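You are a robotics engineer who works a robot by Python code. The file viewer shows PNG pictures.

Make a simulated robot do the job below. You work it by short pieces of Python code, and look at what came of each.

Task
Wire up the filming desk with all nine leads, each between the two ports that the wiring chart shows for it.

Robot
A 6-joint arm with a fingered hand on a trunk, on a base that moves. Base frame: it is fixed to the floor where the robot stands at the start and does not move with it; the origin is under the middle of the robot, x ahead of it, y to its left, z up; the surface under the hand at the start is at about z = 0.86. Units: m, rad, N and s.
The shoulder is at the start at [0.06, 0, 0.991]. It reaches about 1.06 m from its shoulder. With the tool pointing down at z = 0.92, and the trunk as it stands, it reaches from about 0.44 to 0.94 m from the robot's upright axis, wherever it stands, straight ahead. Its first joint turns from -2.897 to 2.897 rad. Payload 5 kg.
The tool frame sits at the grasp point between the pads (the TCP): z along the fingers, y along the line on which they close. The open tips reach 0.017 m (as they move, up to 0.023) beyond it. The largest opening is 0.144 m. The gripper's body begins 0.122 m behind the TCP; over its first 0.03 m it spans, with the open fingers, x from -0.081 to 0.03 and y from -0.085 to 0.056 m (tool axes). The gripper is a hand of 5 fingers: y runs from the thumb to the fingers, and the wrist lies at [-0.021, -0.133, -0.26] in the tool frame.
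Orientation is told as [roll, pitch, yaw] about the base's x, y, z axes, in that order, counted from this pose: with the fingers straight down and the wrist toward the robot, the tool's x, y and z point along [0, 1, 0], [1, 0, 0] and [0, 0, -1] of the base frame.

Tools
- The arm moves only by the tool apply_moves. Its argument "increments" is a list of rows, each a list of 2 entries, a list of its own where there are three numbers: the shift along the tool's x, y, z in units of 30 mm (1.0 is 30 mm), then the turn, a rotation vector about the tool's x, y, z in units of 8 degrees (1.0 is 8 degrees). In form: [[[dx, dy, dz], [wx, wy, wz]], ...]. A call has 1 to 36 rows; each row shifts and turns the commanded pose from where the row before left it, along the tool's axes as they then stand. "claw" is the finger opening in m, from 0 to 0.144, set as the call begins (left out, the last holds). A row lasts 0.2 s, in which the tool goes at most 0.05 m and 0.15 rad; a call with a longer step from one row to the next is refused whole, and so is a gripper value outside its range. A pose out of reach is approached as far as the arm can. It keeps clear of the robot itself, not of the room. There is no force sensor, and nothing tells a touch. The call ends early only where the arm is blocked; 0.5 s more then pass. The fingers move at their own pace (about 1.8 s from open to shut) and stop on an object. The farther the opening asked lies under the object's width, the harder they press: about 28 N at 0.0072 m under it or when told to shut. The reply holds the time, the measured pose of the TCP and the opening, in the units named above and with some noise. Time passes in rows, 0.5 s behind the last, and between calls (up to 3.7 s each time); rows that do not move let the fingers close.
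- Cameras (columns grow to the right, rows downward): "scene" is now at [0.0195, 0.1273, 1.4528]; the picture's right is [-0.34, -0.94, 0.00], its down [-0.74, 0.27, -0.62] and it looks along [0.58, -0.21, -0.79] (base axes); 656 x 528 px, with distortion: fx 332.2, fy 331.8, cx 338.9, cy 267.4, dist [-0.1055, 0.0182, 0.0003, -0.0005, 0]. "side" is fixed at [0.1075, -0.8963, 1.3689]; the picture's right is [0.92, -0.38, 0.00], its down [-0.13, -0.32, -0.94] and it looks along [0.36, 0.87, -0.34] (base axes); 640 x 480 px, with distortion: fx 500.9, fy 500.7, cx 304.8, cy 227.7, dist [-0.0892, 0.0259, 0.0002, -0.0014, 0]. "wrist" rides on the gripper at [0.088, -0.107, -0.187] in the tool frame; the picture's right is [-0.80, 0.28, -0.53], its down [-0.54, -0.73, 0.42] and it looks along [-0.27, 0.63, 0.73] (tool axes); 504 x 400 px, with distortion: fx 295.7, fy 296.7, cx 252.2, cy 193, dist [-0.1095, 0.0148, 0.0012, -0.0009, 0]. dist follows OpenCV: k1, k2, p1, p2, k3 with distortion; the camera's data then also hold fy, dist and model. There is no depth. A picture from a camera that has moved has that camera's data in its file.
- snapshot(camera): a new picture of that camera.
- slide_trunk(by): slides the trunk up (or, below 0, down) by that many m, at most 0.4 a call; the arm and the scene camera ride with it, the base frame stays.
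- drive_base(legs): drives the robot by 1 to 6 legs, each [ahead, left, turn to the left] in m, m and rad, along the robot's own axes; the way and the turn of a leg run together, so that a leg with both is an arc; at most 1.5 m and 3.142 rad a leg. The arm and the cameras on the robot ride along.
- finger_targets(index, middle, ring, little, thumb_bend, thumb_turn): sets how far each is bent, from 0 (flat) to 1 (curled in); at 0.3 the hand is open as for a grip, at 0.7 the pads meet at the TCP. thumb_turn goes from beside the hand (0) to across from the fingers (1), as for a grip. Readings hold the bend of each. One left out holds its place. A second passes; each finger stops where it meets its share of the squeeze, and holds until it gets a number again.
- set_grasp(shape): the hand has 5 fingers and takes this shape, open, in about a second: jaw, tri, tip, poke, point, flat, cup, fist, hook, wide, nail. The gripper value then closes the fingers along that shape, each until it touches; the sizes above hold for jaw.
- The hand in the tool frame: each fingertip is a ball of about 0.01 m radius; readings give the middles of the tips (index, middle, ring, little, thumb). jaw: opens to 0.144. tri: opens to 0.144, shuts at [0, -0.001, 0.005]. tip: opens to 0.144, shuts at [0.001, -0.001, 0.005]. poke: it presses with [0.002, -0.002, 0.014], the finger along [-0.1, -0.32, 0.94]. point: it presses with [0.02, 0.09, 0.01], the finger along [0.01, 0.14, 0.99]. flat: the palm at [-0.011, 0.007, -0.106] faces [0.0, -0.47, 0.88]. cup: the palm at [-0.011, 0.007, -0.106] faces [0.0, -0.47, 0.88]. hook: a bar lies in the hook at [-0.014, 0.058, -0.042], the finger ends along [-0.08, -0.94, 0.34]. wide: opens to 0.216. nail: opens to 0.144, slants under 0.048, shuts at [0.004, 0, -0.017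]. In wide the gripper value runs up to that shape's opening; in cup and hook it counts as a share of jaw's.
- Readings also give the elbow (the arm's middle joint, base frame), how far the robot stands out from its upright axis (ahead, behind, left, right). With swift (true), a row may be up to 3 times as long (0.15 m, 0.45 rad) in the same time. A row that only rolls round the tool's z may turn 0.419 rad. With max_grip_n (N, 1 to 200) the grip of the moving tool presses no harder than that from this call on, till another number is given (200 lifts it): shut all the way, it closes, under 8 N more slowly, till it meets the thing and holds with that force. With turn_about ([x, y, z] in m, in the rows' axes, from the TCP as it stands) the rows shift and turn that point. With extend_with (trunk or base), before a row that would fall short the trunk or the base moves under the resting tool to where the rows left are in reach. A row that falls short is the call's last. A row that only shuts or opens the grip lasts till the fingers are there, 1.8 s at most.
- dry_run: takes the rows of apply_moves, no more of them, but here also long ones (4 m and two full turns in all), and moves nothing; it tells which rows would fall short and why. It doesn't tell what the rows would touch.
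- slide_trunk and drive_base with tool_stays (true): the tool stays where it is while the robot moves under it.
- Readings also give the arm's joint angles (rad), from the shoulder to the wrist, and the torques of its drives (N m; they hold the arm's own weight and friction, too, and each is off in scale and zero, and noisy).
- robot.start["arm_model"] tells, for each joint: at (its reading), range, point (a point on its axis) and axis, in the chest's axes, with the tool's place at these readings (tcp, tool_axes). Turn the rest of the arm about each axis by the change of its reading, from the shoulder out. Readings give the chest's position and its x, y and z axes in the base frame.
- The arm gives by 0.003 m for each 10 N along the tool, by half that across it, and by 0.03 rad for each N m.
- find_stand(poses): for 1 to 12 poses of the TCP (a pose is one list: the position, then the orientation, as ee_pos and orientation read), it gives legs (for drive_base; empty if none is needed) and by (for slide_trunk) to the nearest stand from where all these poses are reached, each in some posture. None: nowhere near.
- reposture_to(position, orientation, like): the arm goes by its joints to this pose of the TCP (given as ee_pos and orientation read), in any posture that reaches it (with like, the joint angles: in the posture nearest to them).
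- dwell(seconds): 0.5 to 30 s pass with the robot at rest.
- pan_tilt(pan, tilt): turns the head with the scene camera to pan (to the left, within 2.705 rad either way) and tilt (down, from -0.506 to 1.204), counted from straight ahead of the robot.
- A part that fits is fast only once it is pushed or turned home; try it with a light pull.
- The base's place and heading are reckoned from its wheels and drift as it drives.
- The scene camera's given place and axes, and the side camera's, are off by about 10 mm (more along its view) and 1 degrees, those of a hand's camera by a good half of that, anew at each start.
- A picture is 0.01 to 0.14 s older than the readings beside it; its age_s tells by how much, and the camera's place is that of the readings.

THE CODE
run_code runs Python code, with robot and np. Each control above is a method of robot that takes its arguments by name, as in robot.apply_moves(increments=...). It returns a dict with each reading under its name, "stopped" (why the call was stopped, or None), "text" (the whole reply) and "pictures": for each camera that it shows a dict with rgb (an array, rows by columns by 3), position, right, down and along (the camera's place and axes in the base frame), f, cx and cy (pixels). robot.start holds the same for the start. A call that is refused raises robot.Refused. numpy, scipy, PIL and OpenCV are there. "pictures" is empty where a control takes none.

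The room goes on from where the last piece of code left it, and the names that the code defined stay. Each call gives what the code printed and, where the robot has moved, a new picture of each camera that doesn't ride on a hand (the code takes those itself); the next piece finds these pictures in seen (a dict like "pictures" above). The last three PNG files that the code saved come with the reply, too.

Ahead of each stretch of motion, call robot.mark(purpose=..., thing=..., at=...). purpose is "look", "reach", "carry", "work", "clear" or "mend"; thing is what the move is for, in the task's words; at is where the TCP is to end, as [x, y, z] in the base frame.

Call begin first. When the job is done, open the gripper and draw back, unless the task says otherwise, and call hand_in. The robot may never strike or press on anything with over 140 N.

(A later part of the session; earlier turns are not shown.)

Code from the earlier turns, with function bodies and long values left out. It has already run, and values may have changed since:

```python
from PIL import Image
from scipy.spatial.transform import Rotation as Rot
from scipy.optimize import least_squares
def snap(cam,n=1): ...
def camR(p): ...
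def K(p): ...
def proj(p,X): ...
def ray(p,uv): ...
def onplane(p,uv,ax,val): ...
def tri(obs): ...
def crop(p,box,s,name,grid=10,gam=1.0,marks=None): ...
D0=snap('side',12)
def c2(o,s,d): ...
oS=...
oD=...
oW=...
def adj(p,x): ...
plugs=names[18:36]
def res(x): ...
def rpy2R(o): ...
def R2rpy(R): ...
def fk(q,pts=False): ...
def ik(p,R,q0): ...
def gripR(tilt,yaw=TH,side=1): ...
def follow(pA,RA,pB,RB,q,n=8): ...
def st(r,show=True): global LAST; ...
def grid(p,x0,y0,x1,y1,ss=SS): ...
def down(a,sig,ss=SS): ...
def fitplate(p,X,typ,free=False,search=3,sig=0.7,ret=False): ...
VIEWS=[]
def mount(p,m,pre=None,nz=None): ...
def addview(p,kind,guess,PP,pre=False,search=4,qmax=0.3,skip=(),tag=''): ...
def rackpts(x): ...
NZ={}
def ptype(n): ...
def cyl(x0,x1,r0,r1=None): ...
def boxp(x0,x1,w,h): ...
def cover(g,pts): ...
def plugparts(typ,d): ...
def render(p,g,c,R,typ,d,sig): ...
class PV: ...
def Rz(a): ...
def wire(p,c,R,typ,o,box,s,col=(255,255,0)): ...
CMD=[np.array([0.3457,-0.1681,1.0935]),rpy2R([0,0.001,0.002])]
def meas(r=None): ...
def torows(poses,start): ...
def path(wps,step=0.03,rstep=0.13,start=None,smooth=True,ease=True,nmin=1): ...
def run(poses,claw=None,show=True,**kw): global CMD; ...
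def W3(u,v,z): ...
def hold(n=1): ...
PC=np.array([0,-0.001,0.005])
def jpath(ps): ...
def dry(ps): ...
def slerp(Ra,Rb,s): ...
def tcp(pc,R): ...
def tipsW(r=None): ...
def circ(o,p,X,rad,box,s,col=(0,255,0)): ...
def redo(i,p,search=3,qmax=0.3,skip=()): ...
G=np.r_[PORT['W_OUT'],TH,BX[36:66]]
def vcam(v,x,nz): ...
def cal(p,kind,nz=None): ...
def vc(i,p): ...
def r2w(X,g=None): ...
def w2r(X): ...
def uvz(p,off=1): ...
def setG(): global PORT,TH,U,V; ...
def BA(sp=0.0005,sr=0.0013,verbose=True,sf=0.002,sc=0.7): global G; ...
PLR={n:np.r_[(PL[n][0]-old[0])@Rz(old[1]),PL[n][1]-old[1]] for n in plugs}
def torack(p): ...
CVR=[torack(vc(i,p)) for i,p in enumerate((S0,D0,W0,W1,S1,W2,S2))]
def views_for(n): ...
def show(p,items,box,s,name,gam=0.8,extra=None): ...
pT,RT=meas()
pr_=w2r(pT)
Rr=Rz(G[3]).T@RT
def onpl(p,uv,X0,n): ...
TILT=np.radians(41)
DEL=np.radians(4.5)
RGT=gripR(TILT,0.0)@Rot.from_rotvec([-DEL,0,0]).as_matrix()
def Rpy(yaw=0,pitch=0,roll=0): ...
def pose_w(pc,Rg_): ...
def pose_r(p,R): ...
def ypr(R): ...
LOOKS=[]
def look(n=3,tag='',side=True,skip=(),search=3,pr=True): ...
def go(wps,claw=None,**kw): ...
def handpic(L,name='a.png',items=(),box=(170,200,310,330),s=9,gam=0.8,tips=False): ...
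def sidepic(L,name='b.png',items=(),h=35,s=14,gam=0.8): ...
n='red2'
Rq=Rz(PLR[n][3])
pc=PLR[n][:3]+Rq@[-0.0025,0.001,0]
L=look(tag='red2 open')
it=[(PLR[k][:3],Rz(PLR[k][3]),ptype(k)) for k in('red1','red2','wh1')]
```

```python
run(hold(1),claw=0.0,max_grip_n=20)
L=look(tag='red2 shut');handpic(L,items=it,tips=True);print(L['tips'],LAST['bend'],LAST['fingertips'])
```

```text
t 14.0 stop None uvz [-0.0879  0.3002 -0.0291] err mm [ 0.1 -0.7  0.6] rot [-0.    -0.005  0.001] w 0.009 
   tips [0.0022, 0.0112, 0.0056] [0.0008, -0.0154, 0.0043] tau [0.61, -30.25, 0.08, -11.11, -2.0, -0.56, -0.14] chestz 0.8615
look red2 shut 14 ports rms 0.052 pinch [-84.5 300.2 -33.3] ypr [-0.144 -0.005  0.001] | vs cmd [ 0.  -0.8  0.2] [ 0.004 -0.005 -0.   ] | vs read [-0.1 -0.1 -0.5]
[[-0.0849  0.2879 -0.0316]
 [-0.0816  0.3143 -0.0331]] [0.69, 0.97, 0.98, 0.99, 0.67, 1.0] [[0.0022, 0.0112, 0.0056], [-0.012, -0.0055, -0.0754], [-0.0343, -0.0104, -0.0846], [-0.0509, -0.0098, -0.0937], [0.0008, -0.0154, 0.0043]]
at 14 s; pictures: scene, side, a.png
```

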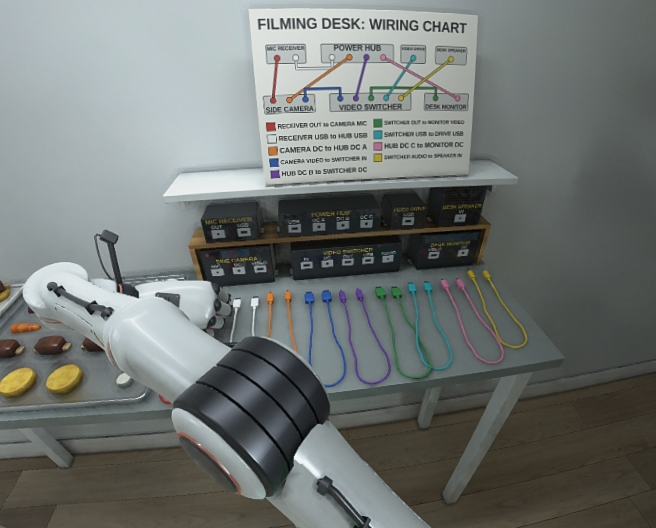

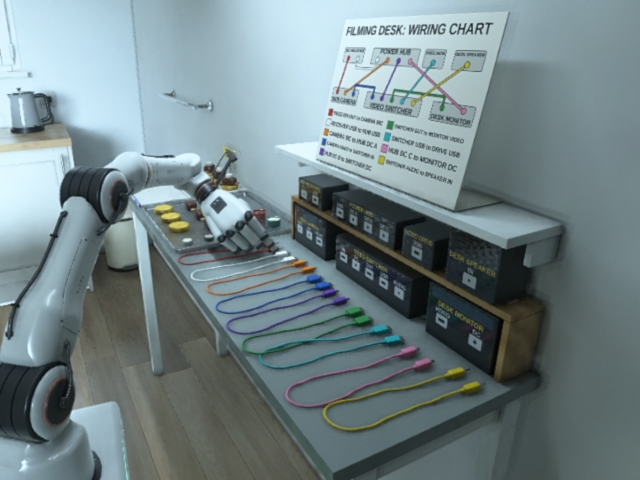

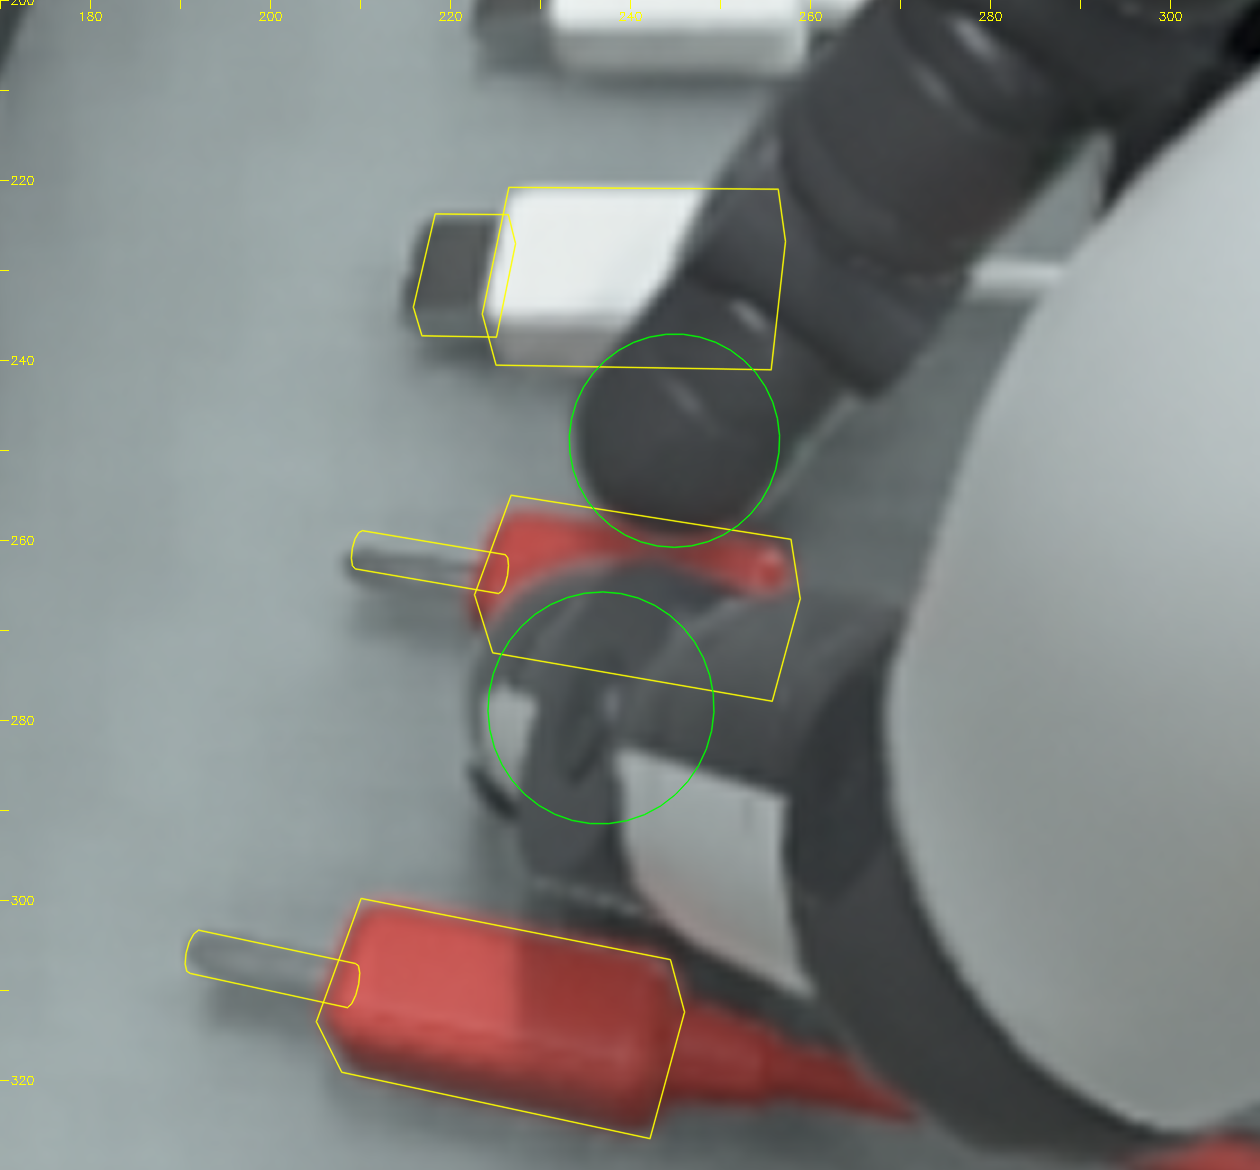

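```python
robot.mark(purpose='carry',thing='red lead, first plug to the camera MIC port',at=pose_w([-0.04,0.31,0.005],np.eye(3))[0].tolist())
c0=pose_r(*CMD)
go([(c0[0]+[0,0,0.01],c0[1]),(c0[0]+[0.008,0.003,0.025],Rz(-0.09))],step=0.008)
L=look(tag='red2 lifted',n=5)
Lp=LOOKS[-2];cr=Lp['R'].T@(PLR['red2'][:3]+[0,0.001,0.0003]-Lp['pc']);Rr=Lp['R'].T@Rz(PLR['red2'][3]);print(cr)
it=[(L['pc']+L['R']@cr,L['R']@Rr,'aud')]
handpic(L,items=it,tips=False,box=(190,230,280,300),s=14);sidepic(L,items=it,h=28,s=18);print(L['tips'],LAST['bend'])
```

```text
t 15.5 stop None uvz [-0.0808  0.3038 -0.0069] err mm [-0.8  0.1 -2.2] rot [0.002 0.001 0.002] w 0.0013 
   tips [0.0028, 0.0071, 0.0047] [0.0013, -0.0093, 0.0026] tau [0.36, -32.1, -0.18, -11.62, -2.67, -1.09, 0.06] chestz 0.8614
look red2 lifted 13 ports rms 0.041 pinch [-76.1 303.7 -12. ] ypr [-0.088  0.003  0.002] | vs cmd [ 0.5 -0.3 -3.5] [0.002 0.002 0.002] | vs read [ 1.3 -0.3 -1.4]
[ 0.0022  0.0008 -0.0055]
[[-0.0753  0.2956 -0.0095]
 [-0.0755  0.3122 -0.0099]] [0.7, 1.0, 1.0, 1.0, 0.71, 1.0]
at 16 s; pictures: scene, side, a.png, b.png
```

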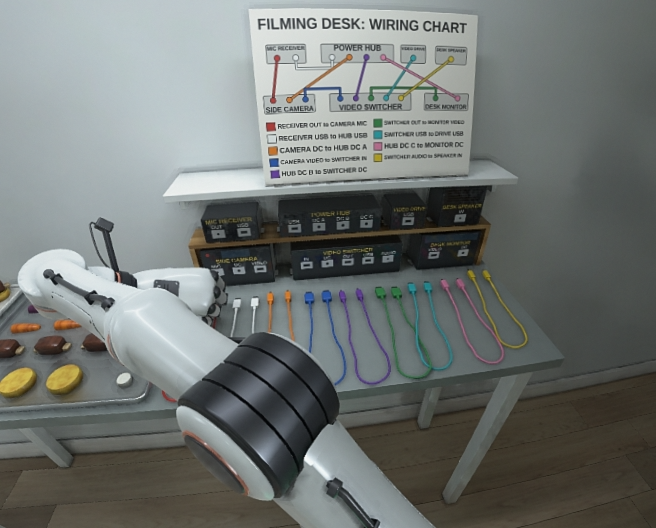

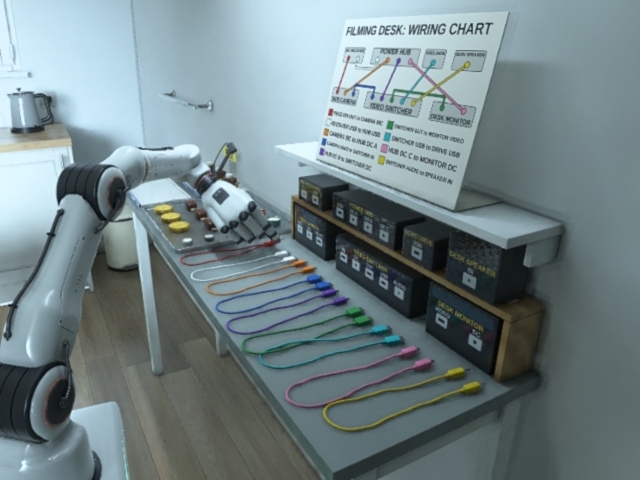

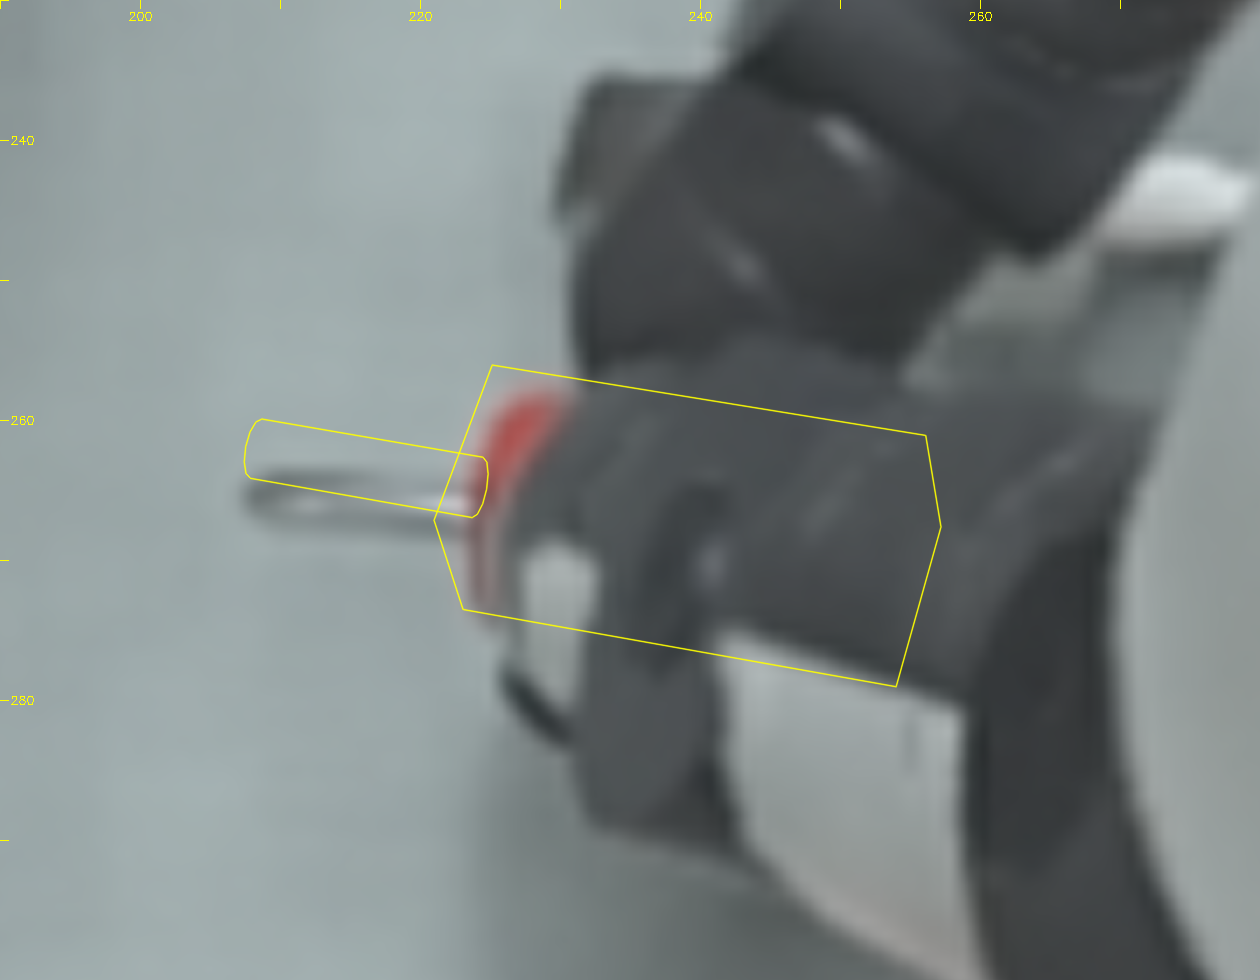

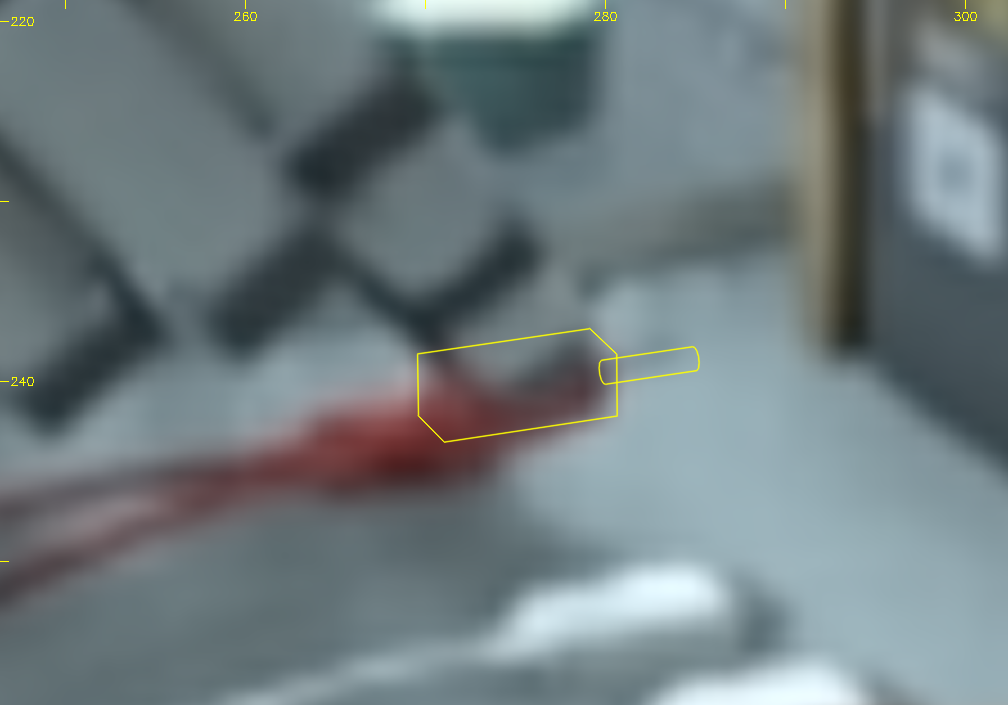

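```python
Dn=torack(cal(snap('side',10),'side'));Sn=torack(cal(snap('scene',6),'scene'));Wn=snap('wrist',8)
box=(235,215,300,260)
o1=crop(Dn,box,14,None,gam=0.7);df=128+3*(Dn['rgb']-D0['rgb']*np.median(Dn['rgb'][255:275,330:345]/D0['rgb'][255:275,330:345]));o2=crop(df,box,14,None)
Image.fromarray(np.vstack([o1,o2])).save('a.png')
crop(Wn,(150,180,400,390),5,'b.png',gam=0.6)
crop(Sn,(185,260,265,340),12,'c.png',gam=0.7)
print(LAST['fingertips'])
```

```text
[[0.0028, 0.0071, 0.0047], [-0.0123, -0.0033, -0.083], [-0.035, -0.006, -0.0927], [-0.0522, -0.0075, -0.0995], [0.0013, -0.0093, 0.0026]]
at 16 s; pictures: a.png, b.png, c.png
```

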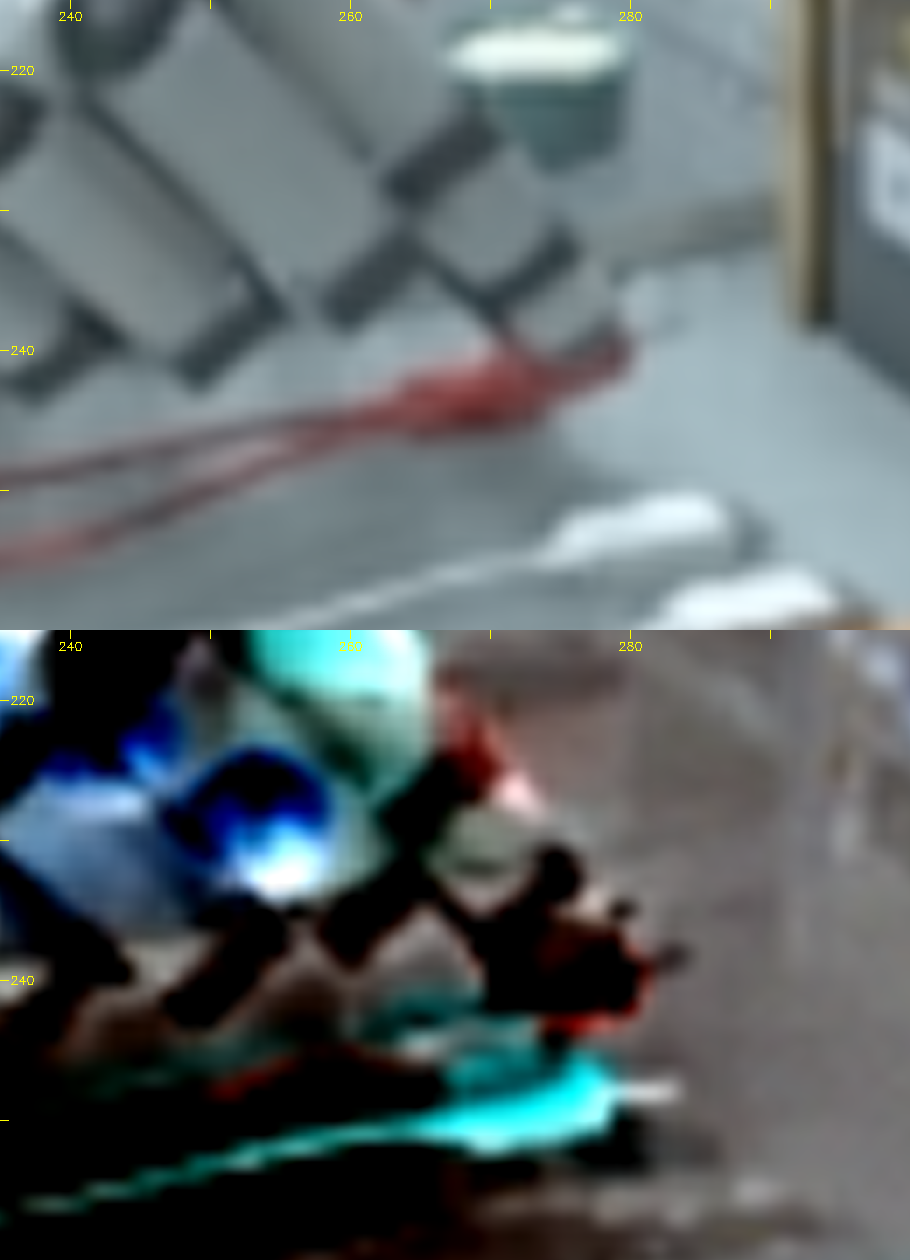

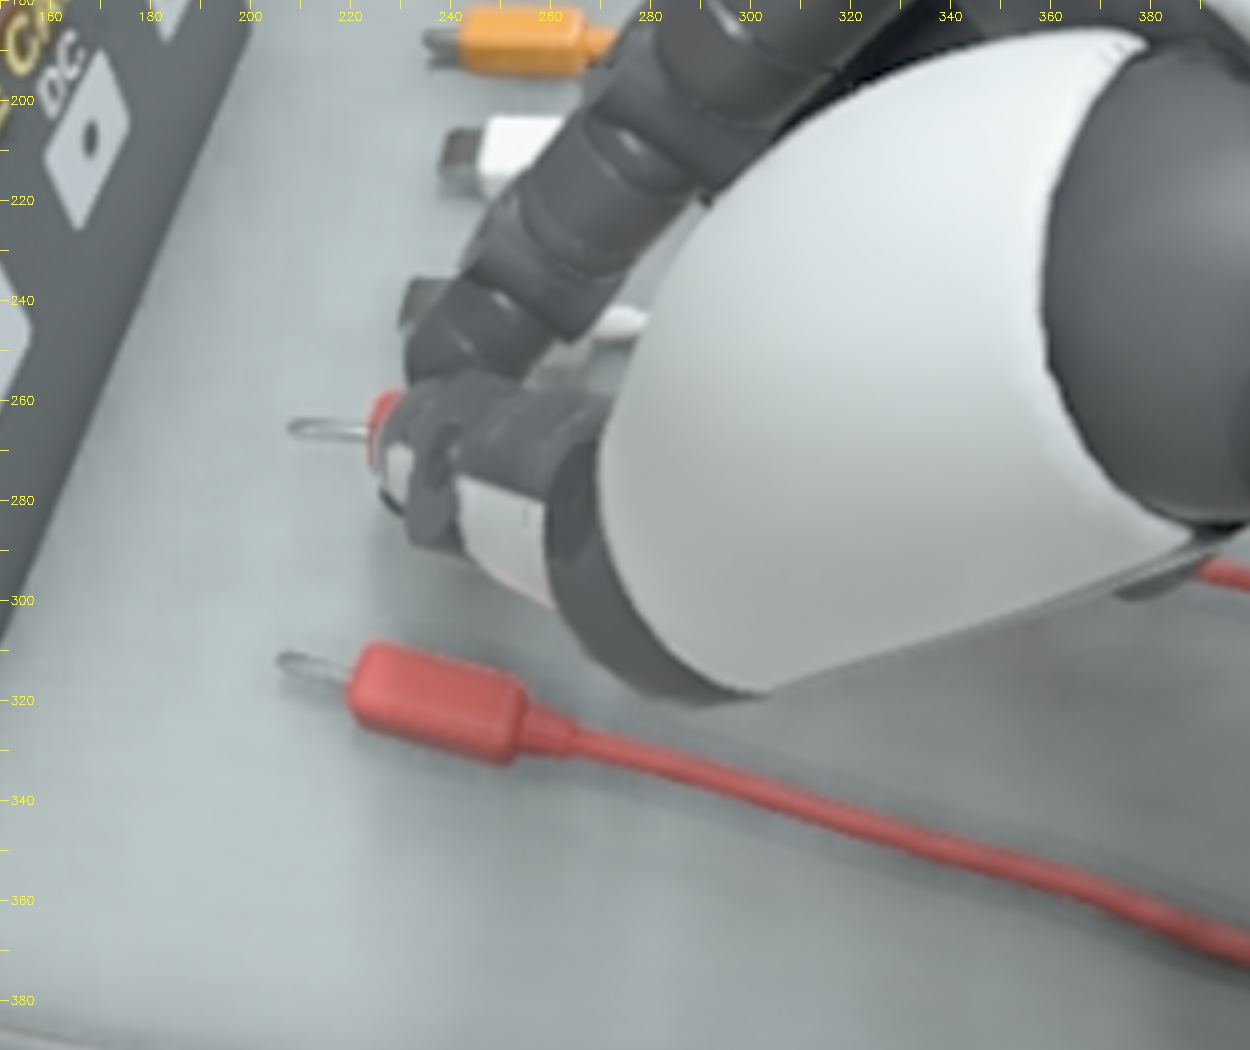

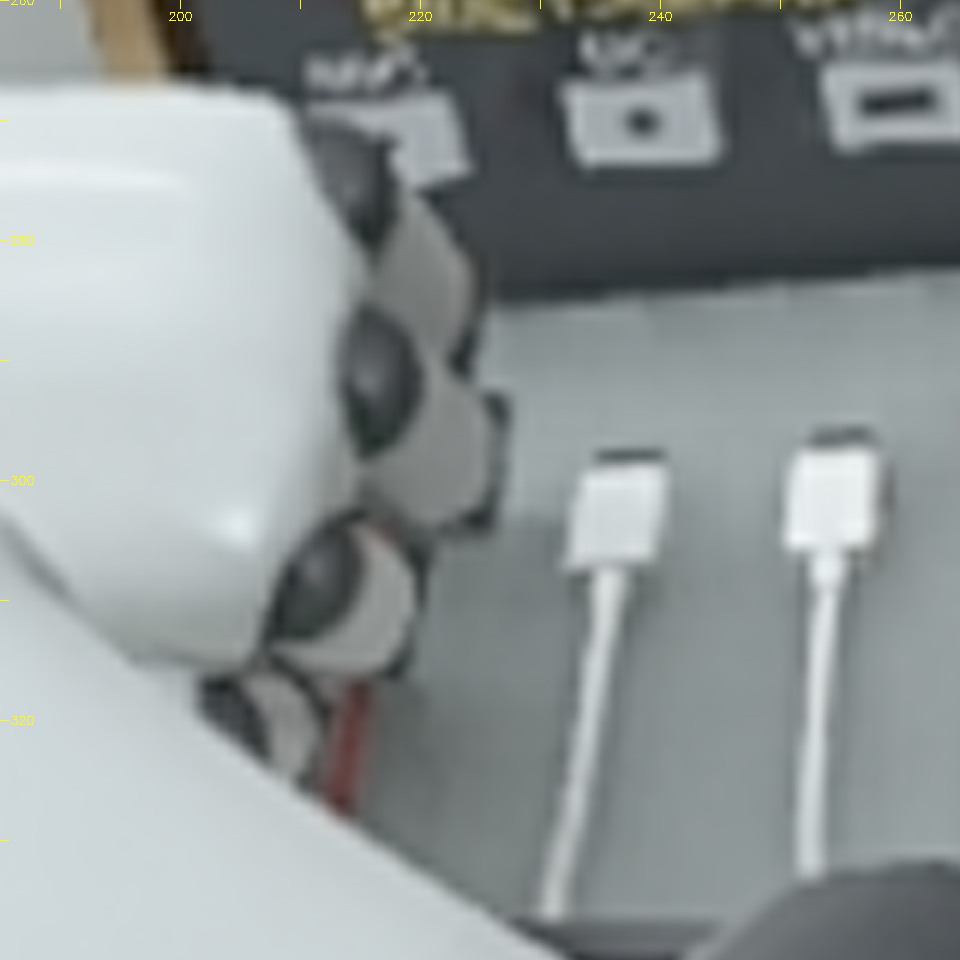

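```python
L2=look(tag='red2 lifted again',n=5);VIEWS[-1]['ob']={}
rr=robot.snapshot(camera='wrist');print(rr['text'],rr['taken'],rr['pictures']['wrist']['position'],L['cam']['age_s'],L2['cam']['age_s'])
print(L['cam']['position'],L2['cam']['position'])
o1=crop(L['cam'],(200,240,270,295),12,None,gam=0.7);o2=crop(L2['cam'],(200,240,270,295),12,None,gam=0.7);Image.fromarray(np.hstack([o1,o2])).save('a.png')
```

```text
look red2 lifted again 13 ports rms 0.04 pinch [-76.1 303.7 -12. ] ypr [-0.088  0.003  0.002] | vs cmd [ 0.5 -0.3 -3.5] [0.002 0.002 0.002] | vs read [ 1.3 -0.3 -1.4]
taken  [0.4421 0.3451 1.094 ] 0.02 0.02
[-0.1246  0.4286  0.1864] [-0.1246  0.4286  0.1864]
at 16 s; pictures: a.png
```

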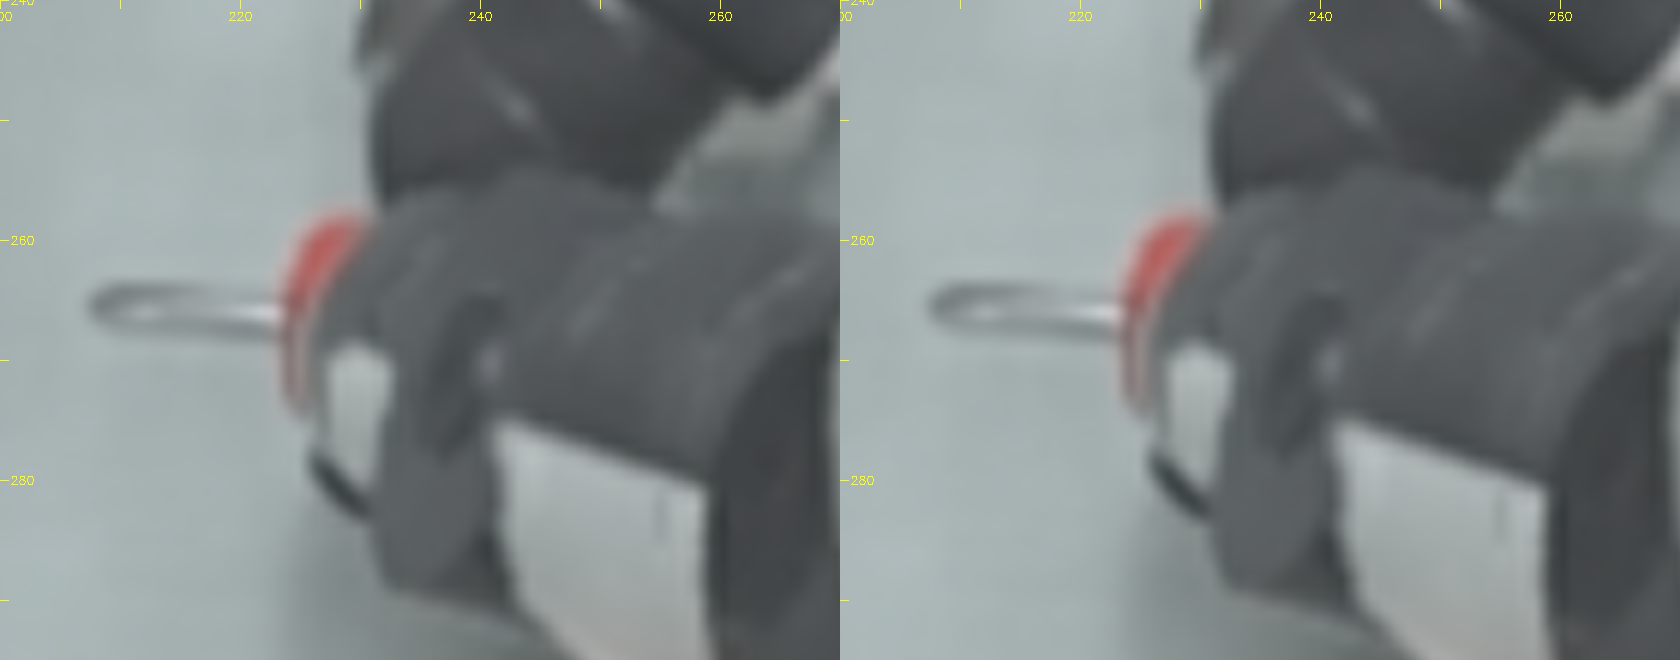

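```python
c0=pose_r(*CMD);pc=c0[0]+[0,0,-0.0205]
robot.mark(purpose='mend',thing='red lead: set the slipped plug down and grip it lower',at=pose_w(pc,c0[1])[0].tolist())
go([(pc,c0[1])],step=0.008)
La=look(tag='red2 down');print(La['tips'])
o1=crop(La['cam'],(195,230,275,300),9,None,gam=0.7)
run(hold(1),claw=0.0165)
L=look(tag='red2 released');print(L['tips'])
o2=crop(L['cam'],(195,230,275,300),9,None,gam=0.7);Image.fromarray(np.hstack([o1,o2])).save('a.png')
sidepic(L,h=28,s=18)
```

```text
t 16.8 stop None uvz [-0.0806  0.3033 -0.0229] err mm [-0.7 -0.4  2.3] rot [ 0.003 -0.002  0.005] w 0.0005 
   tips [0.0029, 0.0058, 0.005] [0.0013, -0.0093, 0.0026] tau [0.2, -28.07, -0.18, -9.91, -1.43, -0.44, -0.32] chestz 0.8616
look red2 down 12 ports rms 0.048 pinch [-76.4 302.7 -25.7] ypr [-0.083 -0.001  0.003] | vs cmd [ 0.1 -1.3  3.3] [ 0.007 -0.001  0.003] | vs read [ 0.8 -1.   1. ]
[[-0.0752  0.2958 -0.0234]
 [-0.0759  0.3112 -0.0235]]
t 18.3 stop None uvz [-0.0797  0.3037 -0.0257] err mm [ 0.3 -0.1 -0.5] rot [0.    0.002 0.001] w 0.0165 
   tips [0.0007, 0.0186, 0.0062] [0.0001, -0.0204, 0.0051] tau [0.64, -31.47, -0.15, -11.83, -2.57, -0.74, -0.05] chestz 0.8614
look red2 released 12 ports rms 0.055 pinch [-77.4 303.8 -29.3] ypr [-0.09   0.005  0.   ] | vs cmd [-0.9 -0.2 -0.3] [0.    0.005 0.001] | vs read [-1.1 -0.2  0.2]
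[[-0.0789  0.2842 -0.0286]
 [-0.0746  0.323  -0.0305]]
at 18 s; pictures: scene, side, a.png, b.png
```

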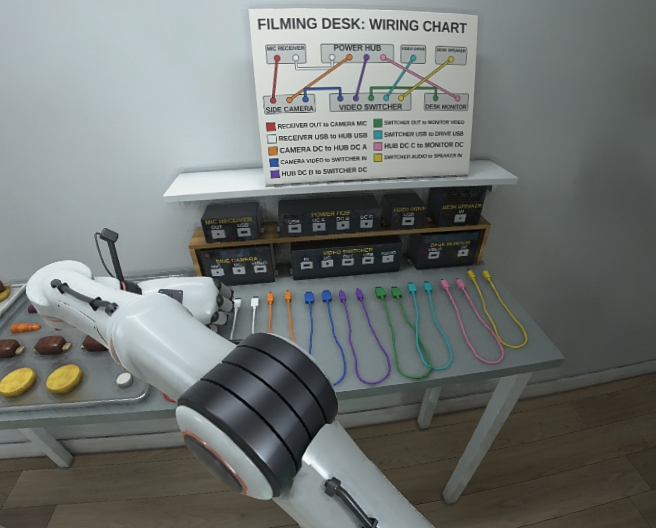

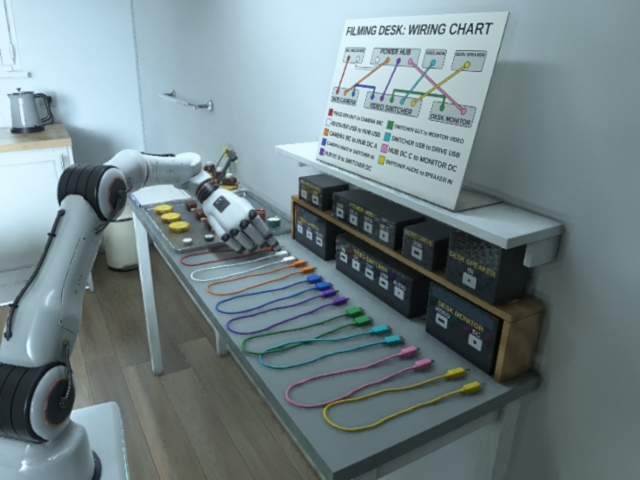

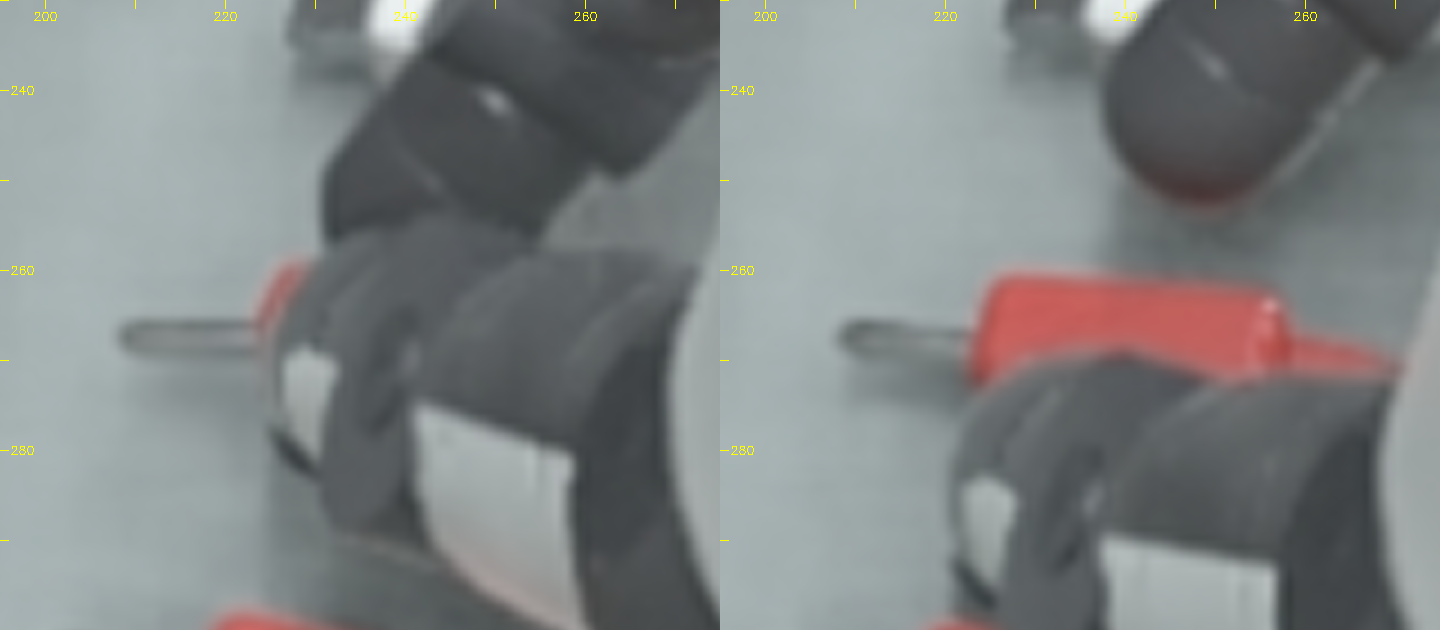

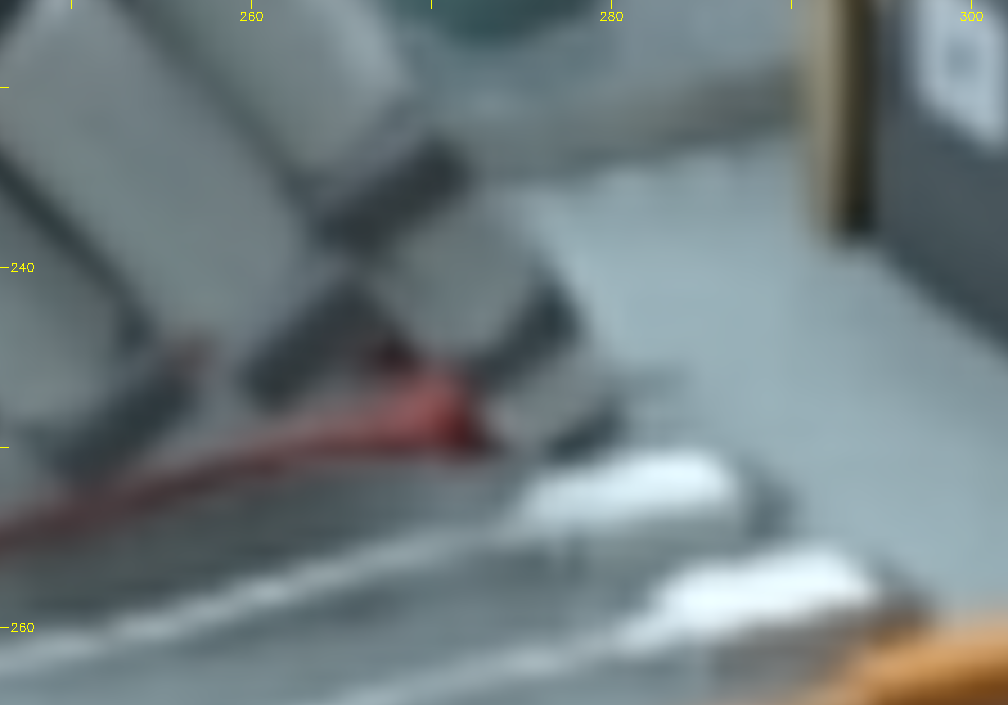

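```python
def fingermask(L,mg=2.0):
    ci,ct=proj(L['cam'],L['tips'])
    def f(Gp):
        x,y=Gp[...,0],Gp[...,1]
        m=np.hypot(x-ct[0]-2.5,y-ct[1])<15.5+mg
        m|=(x>ct[0]+2.5)&(y>ct[1]-14-mg)
        m|=np.hypot(x-ci[0]-0.5,y-ci[1]+2)<11+mg
        d=np.array([0.62,-0.78]);a=(x-ci[0])*d[0]+(y-ci[1]+2)*d[1];b=-(x-ci[0])*d[1]+(y-ci[1]+2)*d[0]
        m|=(a>0)&(abs(b)<12+mg+0.1*a)
        m|=x>265
        return m
    return f
ZC=dict(aud=-0.0389,dc=-0.0379,usb=-0.0390,vid=-0.0387)
def fitlying(L,n,x0=None,mask=True,iters=3):
    typ=ptype(n);x=np.array(PLR[n] if x0 is None else x0)[[0,1,3]]
    for it_ in range(iters):
        v=PV(L['cam'],np.r_[x[:2],ZC[typ]],Rz(x[2]),typ,m=4,excl=fingermask(L) if mask else None,white=n[:2]=='wh')
        s=least_squares(lambda x:v.res(np.r_[x[:2],ZC[typ]],Rz(x[2])),x,x_scale=[.001,.001,.05],max_nfev=10,loss='soft_l1');x=s.x
    out=np.r_[x[:2],ZC[typ],x[2]];print('lying',n,(out[:3]*1000).round(1),round(out[3],3),'rms',round(np.sqrt(np.mean(s.fun**2)),2));return out
PLR['red2']=fitlying(L,'red2',[-0.075,0.305,0,-0.02])
handpic(L,'a.png',items=[(PLR['red2'][:3],Rz(PLR['red2'][3]),'aud')],box=(190,230,280,300),s=12,tips=True)
Rq=Rpy(PLR['red2'][3],0,0.06);pc=PLR['red2'][:3]+Rz(PLR['red2'][3])@[-0.003,0,0];pc[2]=-0.0365
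go([(pc,Rq)],step=0.004)
L=look(tag='red2 open low');print(L['tips'])
PLR['red2']=fitlying(L,'red2')
handpic(L,'b.png',items=[(PLR['red2'][:3],Rz(PLR['red2'][3]),'aud')],box=(190,230,280,300),s=12,tips=True);sidepic(L,'c.png',h=45,s=12)
```

```text
lying red2 [-74.5 305.3 -38.9] 0.019 rms 1.92
t 19.4 stop None uvz [-0.0807  0.3026 -0.0304] err mm [ 0.1 -1.8  2.4] rot [ 0.001 -0.003 -0.   ] w 0.0168 
   tips [0.0012, 0.0178, 0.006] [0.0025, -0.0189, 0.0034] tau [0.11, -23.82, -0.08, -9.16, -0.65, -0.11, -0.59] chestz 0.8616
look red2 open low 11 ports rms 0.042 pinch [-77.9 303.7 -34. ] ypr [ 0.019 -0.002  0.059] | vs cmd [-0.4 -1.5  2.5] [ 0.    -0.002 -0.001] | vs read [-0.5  0.3  0.1]
[[-0.0769  0.2849 -0.034 ]
 [-0.0765  0.3216 -0.0311]]
lying red2 [-74.7 305.2 -38.9] 0.019 rms 2.03
at 19 s; pictures: scene, side, a.png, b.png, c.png
```

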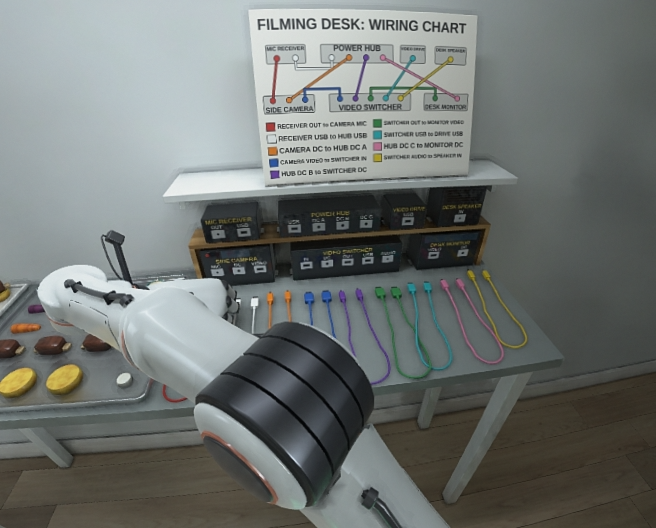

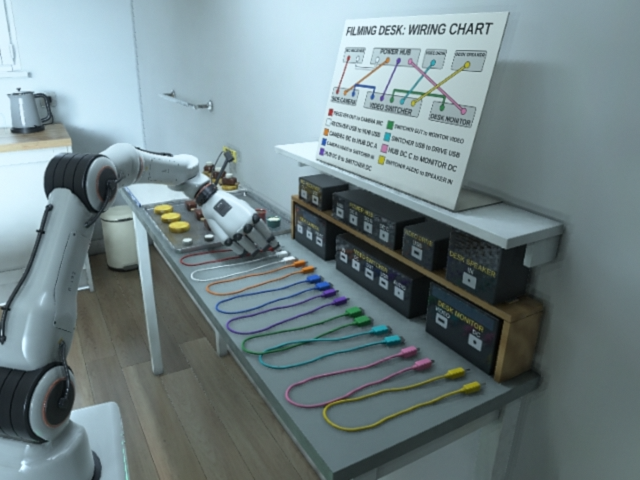

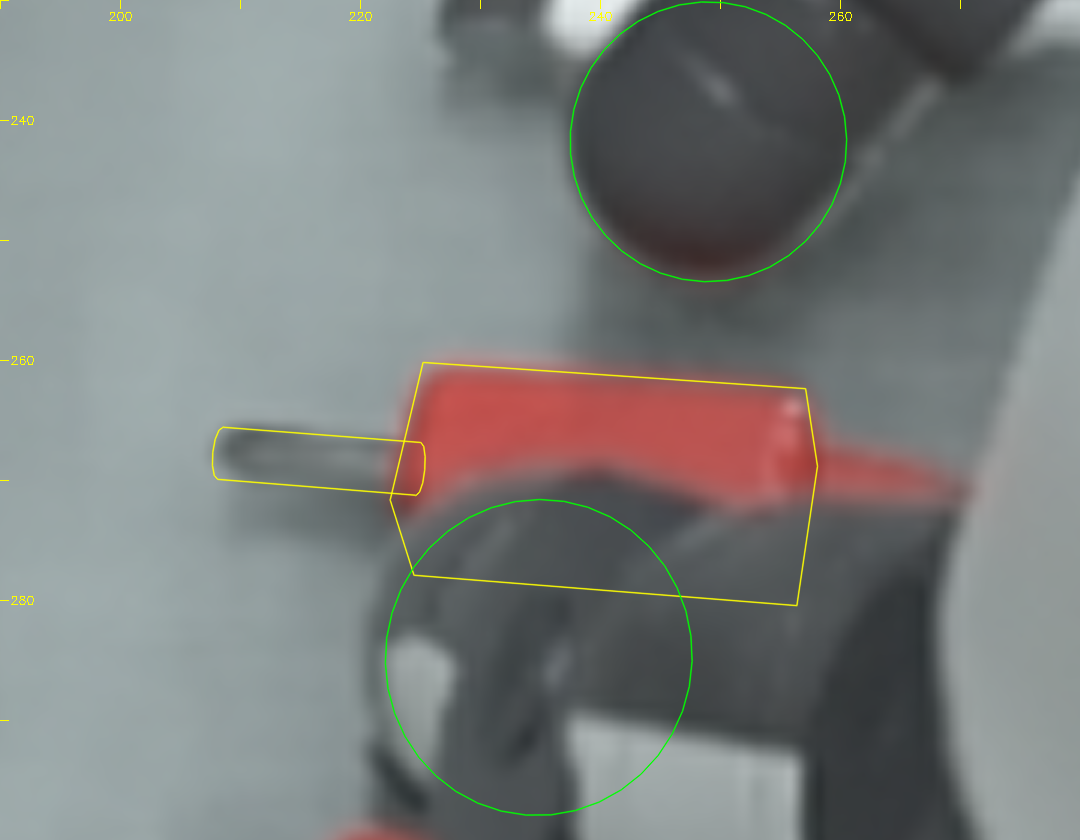

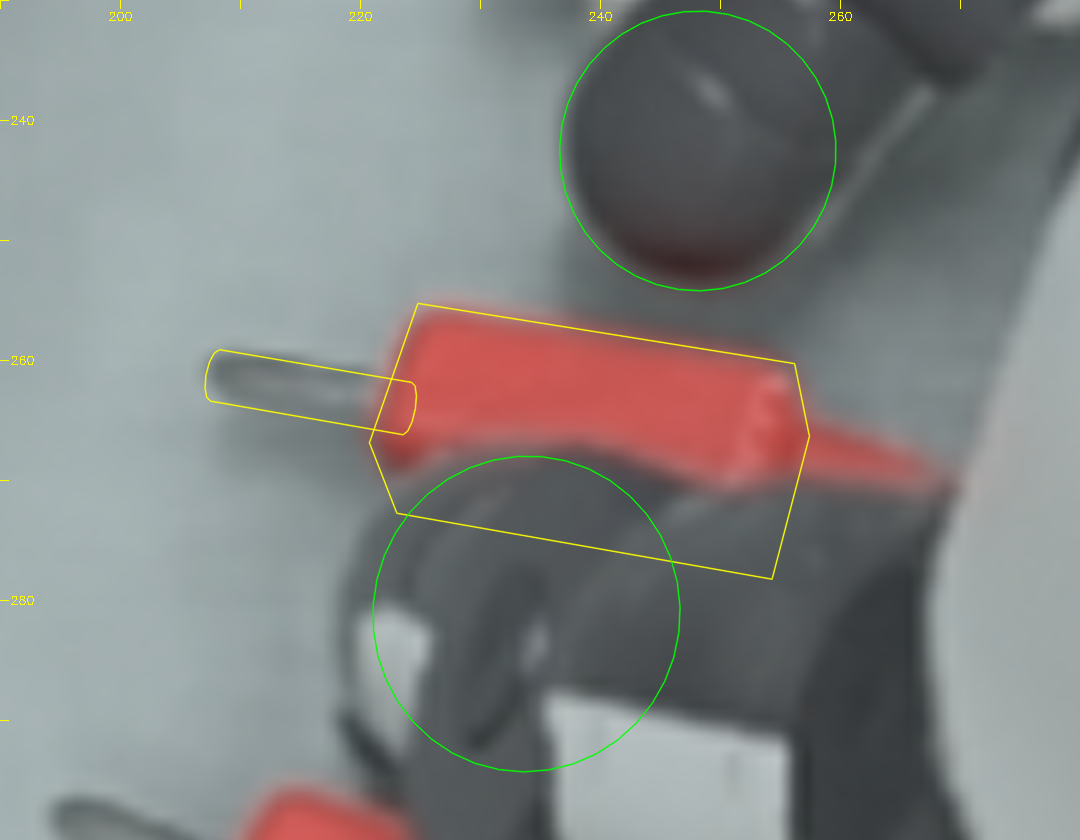

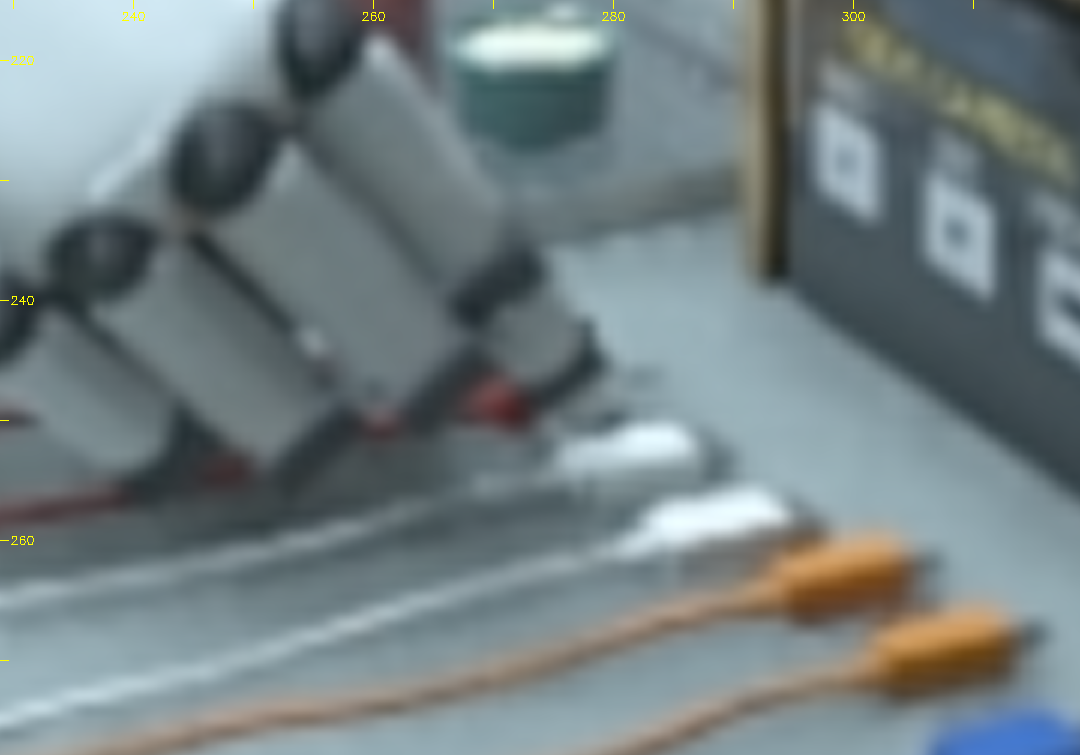

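```python
c0=pose_r(*CMD)
go([(c0[0]+[0,0.0005,0.001],c0[1])],claw=0.0,max_grip_n=5)
L=look(tag='red2 shut5');print(L['tips'],LAST['bend'])
it=[(PLR['red2'][:3],Rz(PLR['red2'][3]),'aud')]
handpic(L,'a.png',items=it,box=(190,230,280,300),s=12,tips=True);
```

```text
t 20.2 stop None uvz [-0.0812  0.3044 -0.0302] err mm [-0.4 -0.4  1.6] rot [ 0.002 -0.003 -0.   ] w 0.0046 
   tips [0.0017, 0.0143, 0.0071] [0.0019, -0.016, 0.0053] tau [0.39, -25.11, -0.05, -9.39, -1.01, -0.66, -0.46] chestz 0.8615
look red2 shut5 10 ports rms 0.034 pinch [-77.1 304.6 -35. ] ypr [ 0.02  -0.001  0.061] | vs cmd [ 0.4 -1.2  0.5] [ 0.001 -0.001  0.002] | vs read [ 0.8 -0.8 -1.1]
[[-0.0749  0.2892 -0.0356]
 [-0.075   0.3195 -0.034 ]] [0.66, 0.93, 0.95, 0.96, 0.68, 1.0]
at 20 s; pictures: scene, side, a.png
```

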